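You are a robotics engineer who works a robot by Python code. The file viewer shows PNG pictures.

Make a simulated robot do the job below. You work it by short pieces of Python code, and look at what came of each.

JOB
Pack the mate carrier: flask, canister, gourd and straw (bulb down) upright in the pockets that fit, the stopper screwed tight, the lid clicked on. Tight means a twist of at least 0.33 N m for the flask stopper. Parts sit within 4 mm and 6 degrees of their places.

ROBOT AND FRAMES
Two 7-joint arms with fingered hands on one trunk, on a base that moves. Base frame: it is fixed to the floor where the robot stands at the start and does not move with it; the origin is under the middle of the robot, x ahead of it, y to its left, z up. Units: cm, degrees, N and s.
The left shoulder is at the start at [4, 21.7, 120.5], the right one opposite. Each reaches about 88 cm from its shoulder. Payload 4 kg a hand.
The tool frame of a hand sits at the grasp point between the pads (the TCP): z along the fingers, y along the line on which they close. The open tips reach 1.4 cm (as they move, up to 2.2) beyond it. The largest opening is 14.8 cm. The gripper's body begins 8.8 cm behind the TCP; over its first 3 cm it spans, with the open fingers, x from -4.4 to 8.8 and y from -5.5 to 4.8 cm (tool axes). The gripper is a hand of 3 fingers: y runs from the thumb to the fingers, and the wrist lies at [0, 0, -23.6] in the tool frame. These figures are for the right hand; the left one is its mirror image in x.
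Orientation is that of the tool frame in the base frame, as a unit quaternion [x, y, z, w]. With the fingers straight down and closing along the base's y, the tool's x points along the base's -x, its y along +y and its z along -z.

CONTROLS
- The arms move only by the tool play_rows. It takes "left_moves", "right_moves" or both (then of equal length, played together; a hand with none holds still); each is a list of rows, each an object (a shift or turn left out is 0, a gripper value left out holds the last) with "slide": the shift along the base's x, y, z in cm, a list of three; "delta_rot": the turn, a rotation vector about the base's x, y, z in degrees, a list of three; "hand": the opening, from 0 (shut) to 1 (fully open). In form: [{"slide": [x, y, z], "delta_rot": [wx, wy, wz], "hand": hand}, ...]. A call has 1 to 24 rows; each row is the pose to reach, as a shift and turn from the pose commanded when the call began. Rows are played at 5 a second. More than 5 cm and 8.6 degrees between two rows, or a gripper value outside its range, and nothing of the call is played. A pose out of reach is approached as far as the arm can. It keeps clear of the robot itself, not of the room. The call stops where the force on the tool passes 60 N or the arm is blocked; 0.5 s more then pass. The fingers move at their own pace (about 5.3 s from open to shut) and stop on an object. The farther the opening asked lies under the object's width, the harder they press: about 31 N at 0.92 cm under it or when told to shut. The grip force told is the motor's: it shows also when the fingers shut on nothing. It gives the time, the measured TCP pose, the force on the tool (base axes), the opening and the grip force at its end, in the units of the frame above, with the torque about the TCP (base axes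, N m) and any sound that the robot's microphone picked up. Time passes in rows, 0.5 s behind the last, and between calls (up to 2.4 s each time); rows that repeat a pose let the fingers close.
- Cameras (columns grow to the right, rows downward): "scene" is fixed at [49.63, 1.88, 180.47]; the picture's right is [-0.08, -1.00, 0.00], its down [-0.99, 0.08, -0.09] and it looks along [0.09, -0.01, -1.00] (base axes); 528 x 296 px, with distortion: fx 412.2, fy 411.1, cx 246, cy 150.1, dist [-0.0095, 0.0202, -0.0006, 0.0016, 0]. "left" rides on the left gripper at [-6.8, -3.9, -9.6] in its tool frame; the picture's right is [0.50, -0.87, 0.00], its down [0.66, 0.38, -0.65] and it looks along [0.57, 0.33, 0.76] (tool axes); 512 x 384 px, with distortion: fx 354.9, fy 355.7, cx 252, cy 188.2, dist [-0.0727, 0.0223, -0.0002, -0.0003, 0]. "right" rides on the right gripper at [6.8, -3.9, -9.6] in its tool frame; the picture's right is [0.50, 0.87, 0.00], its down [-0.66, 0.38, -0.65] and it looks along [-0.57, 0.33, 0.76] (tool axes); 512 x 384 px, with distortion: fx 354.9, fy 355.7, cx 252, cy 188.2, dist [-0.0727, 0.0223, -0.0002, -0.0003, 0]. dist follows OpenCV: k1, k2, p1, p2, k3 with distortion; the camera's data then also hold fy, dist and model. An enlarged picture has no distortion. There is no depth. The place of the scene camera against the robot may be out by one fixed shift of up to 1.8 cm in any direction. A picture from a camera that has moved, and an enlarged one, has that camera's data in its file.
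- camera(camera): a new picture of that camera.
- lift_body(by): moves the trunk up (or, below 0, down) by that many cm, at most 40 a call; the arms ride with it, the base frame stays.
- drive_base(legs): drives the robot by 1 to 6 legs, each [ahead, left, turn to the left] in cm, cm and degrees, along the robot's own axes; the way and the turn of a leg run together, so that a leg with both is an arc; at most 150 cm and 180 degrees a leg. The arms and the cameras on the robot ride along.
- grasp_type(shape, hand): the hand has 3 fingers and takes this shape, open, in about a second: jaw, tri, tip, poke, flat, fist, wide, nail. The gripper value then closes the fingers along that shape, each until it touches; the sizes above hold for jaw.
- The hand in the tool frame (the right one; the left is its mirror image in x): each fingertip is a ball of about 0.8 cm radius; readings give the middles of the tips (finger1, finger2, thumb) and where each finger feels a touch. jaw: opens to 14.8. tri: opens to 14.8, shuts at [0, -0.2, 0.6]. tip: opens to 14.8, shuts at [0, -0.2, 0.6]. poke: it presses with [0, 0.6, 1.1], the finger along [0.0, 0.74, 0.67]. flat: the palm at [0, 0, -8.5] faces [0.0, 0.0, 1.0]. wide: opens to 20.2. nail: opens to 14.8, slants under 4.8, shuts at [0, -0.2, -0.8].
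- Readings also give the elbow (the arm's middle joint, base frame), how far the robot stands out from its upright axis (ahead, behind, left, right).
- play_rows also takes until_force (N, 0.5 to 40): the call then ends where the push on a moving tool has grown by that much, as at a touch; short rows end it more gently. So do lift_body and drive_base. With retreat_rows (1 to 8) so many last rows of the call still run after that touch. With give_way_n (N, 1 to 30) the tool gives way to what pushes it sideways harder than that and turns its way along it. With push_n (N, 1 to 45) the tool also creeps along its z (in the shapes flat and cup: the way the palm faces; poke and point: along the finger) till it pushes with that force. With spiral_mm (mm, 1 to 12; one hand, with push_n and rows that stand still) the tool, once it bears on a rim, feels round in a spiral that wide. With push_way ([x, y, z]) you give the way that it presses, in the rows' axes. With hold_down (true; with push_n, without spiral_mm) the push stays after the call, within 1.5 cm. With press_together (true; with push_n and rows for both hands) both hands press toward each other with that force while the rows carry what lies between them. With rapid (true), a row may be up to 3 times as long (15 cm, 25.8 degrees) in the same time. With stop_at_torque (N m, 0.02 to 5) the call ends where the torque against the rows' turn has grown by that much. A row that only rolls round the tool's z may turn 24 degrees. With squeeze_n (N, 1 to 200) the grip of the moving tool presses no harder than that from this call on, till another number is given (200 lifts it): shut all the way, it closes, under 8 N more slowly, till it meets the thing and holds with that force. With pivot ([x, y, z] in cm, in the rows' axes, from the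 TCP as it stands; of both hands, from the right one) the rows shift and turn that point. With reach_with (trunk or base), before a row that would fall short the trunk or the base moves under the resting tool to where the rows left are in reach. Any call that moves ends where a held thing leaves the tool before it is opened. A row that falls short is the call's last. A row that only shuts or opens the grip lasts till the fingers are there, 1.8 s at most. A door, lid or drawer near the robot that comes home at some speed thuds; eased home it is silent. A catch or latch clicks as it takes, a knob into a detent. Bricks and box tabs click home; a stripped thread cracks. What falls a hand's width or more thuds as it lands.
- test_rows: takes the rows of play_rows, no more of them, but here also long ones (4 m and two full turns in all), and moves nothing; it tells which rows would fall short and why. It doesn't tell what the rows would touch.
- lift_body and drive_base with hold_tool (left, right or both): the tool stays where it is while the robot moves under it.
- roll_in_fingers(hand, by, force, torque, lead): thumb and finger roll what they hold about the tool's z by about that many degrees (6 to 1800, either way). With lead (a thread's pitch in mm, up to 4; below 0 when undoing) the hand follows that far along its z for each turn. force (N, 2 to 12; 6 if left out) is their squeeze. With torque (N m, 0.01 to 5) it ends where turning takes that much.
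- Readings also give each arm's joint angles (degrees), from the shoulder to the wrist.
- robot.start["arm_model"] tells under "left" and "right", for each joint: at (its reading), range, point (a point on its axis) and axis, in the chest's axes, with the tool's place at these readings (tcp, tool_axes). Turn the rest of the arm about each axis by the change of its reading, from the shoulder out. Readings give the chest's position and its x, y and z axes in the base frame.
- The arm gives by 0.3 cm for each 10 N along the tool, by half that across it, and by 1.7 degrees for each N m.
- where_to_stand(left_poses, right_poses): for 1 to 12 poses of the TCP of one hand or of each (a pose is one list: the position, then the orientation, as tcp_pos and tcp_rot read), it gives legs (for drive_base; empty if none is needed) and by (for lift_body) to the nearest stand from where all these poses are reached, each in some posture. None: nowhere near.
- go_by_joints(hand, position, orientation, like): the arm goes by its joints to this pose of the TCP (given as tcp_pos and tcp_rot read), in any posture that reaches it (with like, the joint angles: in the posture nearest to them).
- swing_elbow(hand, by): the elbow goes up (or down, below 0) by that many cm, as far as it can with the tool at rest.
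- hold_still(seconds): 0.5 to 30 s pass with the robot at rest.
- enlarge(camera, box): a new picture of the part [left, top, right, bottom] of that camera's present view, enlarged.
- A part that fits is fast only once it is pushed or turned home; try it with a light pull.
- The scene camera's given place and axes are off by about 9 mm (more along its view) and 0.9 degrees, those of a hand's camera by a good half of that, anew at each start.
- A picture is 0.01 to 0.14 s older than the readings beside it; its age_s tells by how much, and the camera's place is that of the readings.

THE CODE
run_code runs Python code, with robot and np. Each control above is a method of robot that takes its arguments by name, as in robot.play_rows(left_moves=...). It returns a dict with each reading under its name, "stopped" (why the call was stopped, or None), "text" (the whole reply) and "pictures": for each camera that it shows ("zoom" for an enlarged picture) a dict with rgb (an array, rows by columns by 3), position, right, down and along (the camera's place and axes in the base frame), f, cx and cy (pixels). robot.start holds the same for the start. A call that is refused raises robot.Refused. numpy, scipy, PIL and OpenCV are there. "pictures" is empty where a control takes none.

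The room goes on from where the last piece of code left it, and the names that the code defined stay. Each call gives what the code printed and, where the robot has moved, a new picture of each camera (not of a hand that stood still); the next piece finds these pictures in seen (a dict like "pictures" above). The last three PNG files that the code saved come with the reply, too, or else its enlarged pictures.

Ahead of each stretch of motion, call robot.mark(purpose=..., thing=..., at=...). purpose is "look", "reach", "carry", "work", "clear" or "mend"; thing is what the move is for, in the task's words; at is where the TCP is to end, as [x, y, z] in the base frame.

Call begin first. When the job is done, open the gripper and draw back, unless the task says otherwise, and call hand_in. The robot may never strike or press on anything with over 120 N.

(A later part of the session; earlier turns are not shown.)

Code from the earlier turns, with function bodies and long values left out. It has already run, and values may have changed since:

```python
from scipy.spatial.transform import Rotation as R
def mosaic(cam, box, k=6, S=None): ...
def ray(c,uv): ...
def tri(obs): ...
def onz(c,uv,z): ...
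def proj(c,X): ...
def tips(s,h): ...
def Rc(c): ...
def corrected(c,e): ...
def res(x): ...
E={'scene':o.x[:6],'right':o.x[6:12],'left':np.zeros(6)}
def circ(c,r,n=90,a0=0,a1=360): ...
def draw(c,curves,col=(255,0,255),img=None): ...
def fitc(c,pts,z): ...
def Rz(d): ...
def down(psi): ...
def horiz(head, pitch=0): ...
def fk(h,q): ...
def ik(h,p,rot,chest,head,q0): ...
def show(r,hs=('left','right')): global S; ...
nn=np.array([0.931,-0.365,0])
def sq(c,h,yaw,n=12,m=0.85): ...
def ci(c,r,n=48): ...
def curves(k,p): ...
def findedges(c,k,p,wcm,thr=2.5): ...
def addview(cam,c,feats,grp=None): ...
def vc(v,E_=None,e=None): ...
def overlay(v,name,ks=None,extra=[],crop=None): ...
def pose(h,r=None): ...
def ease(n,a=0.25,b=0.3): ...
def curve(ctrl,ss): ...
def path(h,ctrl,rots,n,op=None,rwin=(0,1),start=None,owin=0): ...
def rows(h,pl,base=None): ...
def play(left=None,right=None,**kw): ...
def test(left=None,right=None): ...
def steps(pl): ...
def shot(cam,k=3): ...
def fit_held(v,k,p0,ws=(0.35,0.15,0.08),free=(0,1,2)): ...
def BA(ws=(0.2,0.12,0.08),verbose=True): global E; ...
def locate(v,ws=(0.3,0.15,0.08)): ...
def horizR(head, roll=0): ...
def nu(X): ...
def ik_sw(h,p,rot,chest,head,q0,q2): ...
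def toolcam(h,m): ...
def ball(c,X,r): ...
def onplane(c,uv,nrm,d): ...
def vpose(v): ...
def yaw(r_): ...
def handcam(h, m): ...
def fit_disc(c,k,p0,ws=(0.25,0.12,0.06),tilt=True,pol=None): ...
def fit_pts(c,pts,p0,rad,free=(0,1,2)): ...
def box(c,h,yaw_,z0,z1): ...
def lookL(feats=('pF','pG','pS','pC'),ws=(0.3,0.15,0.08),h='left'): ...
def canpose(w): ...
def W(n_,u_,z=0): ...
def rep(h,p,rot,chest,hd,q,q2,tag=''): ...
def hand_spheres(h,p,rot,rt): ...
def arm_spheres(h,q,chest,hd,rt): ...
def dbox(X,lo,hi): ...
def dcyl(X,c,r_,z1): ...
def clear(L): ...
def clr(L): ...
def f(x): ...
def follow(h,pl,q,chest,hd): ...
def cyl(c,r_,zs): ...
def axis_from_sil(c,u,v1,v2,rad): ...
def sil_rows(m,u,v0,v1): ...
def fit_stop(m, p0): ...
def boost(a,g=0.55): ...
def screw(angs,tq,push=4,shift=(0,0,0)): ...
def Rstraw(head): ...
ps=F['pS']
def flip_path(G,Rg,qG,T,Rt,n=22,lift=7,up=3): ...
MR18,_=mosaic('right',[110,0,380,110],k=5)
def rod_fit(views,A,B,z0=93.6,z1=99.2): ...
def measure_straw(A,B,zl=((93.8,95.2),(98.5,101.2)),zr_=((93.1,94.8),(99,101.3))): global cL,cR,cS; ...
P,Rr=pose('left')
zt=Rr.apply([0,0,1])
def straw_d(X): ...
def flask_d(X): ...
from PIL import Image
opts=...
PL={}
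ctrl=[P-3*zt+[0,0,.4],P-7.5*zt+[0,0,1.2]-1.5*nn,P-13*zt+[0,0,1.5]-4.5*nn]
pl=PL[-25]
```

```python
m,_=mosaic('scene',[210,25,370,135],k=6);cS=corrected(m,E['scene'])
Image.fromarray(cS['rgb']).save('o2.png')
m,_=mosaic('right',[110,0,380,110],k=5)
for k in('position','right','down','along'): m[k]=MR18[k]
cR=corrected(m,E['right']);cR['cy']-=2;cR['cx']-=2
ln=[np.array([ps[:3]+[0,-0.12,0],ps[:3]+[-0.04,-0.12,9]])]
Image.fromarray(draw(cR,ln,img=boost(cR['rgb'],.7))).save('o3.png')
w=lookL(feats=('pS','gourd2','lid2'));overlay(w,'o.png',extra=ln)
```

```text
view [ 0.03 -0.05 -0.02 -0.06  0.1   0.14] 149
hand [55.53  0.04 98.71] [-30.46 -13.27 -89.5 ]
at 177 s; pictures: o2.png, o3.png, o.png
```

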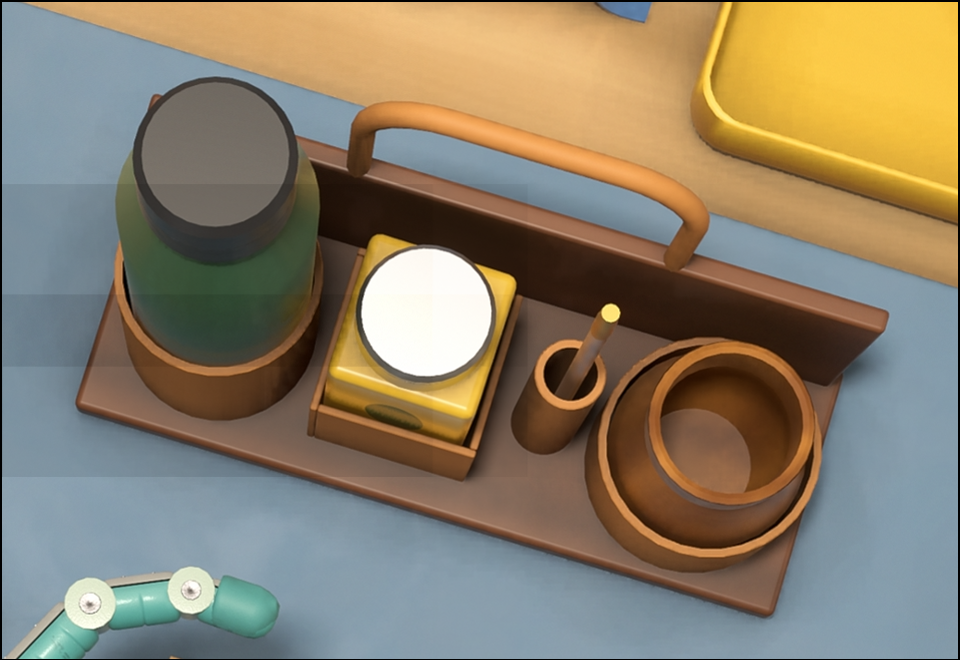

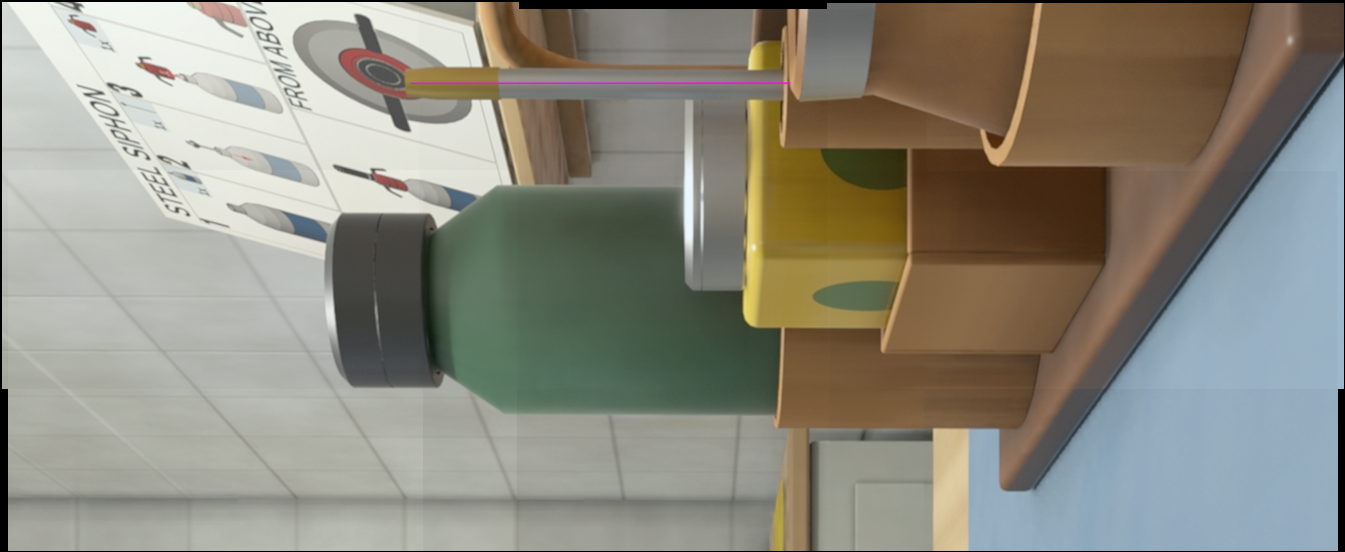

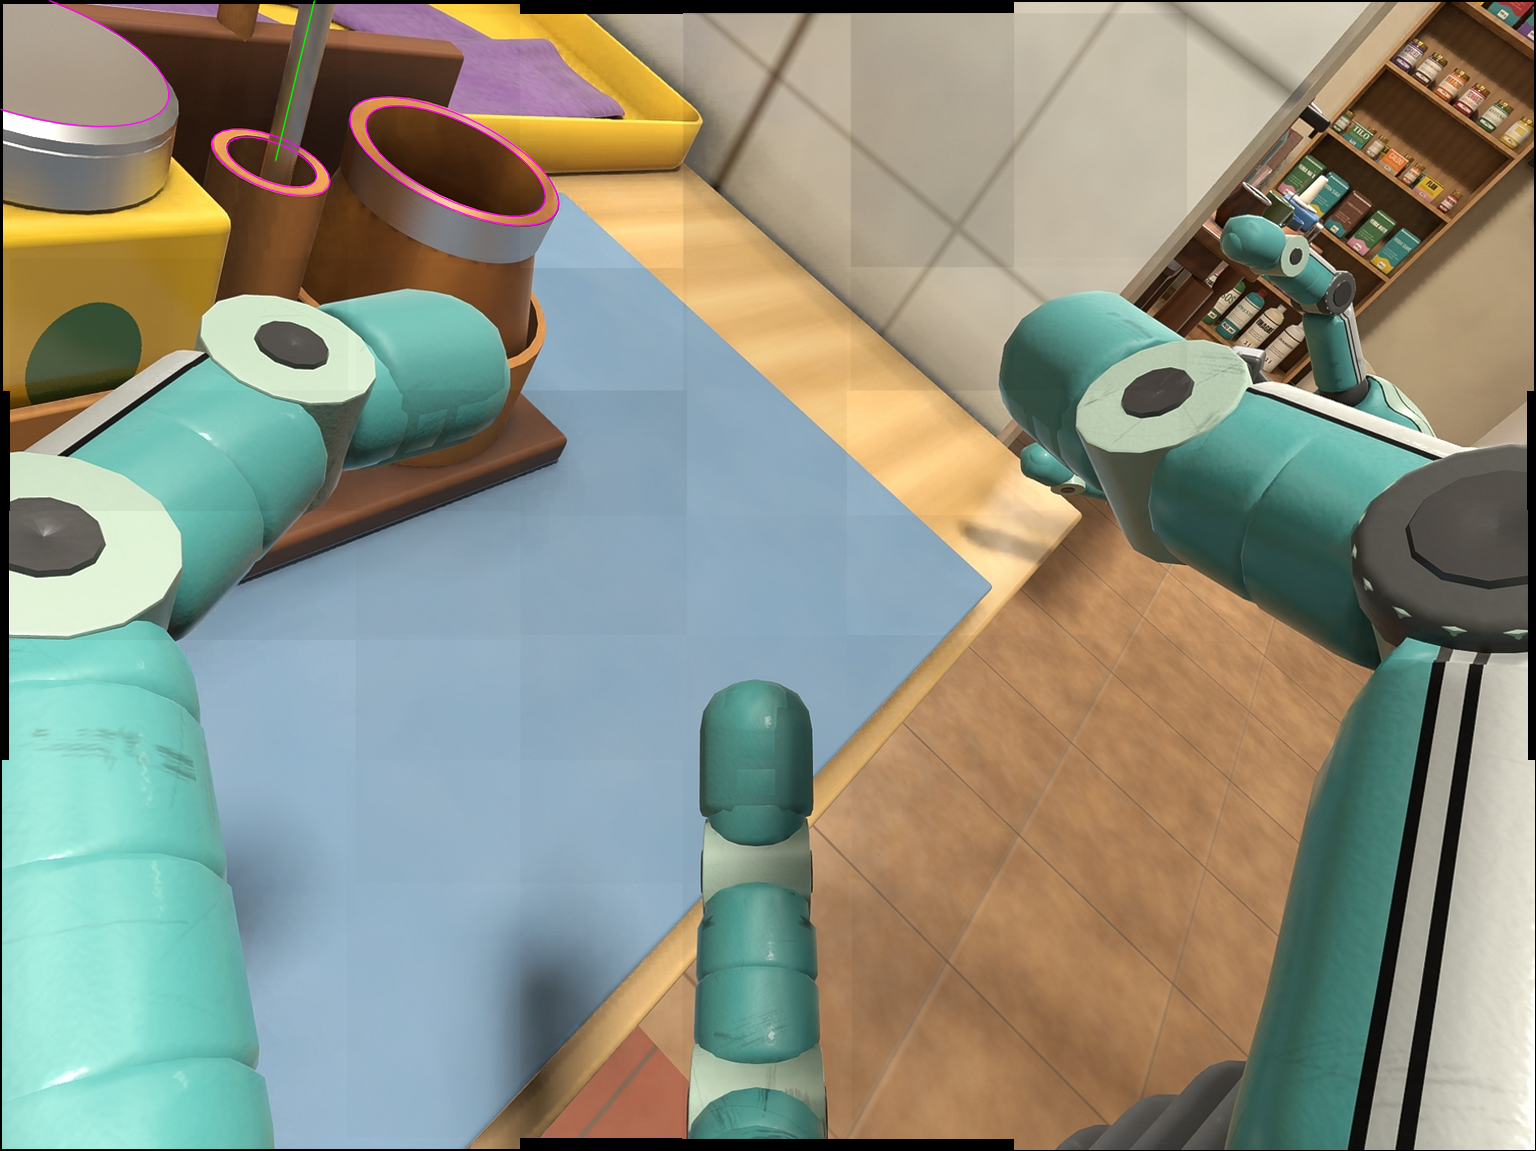

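Request:
hand_in()

```text
Handed in.
```

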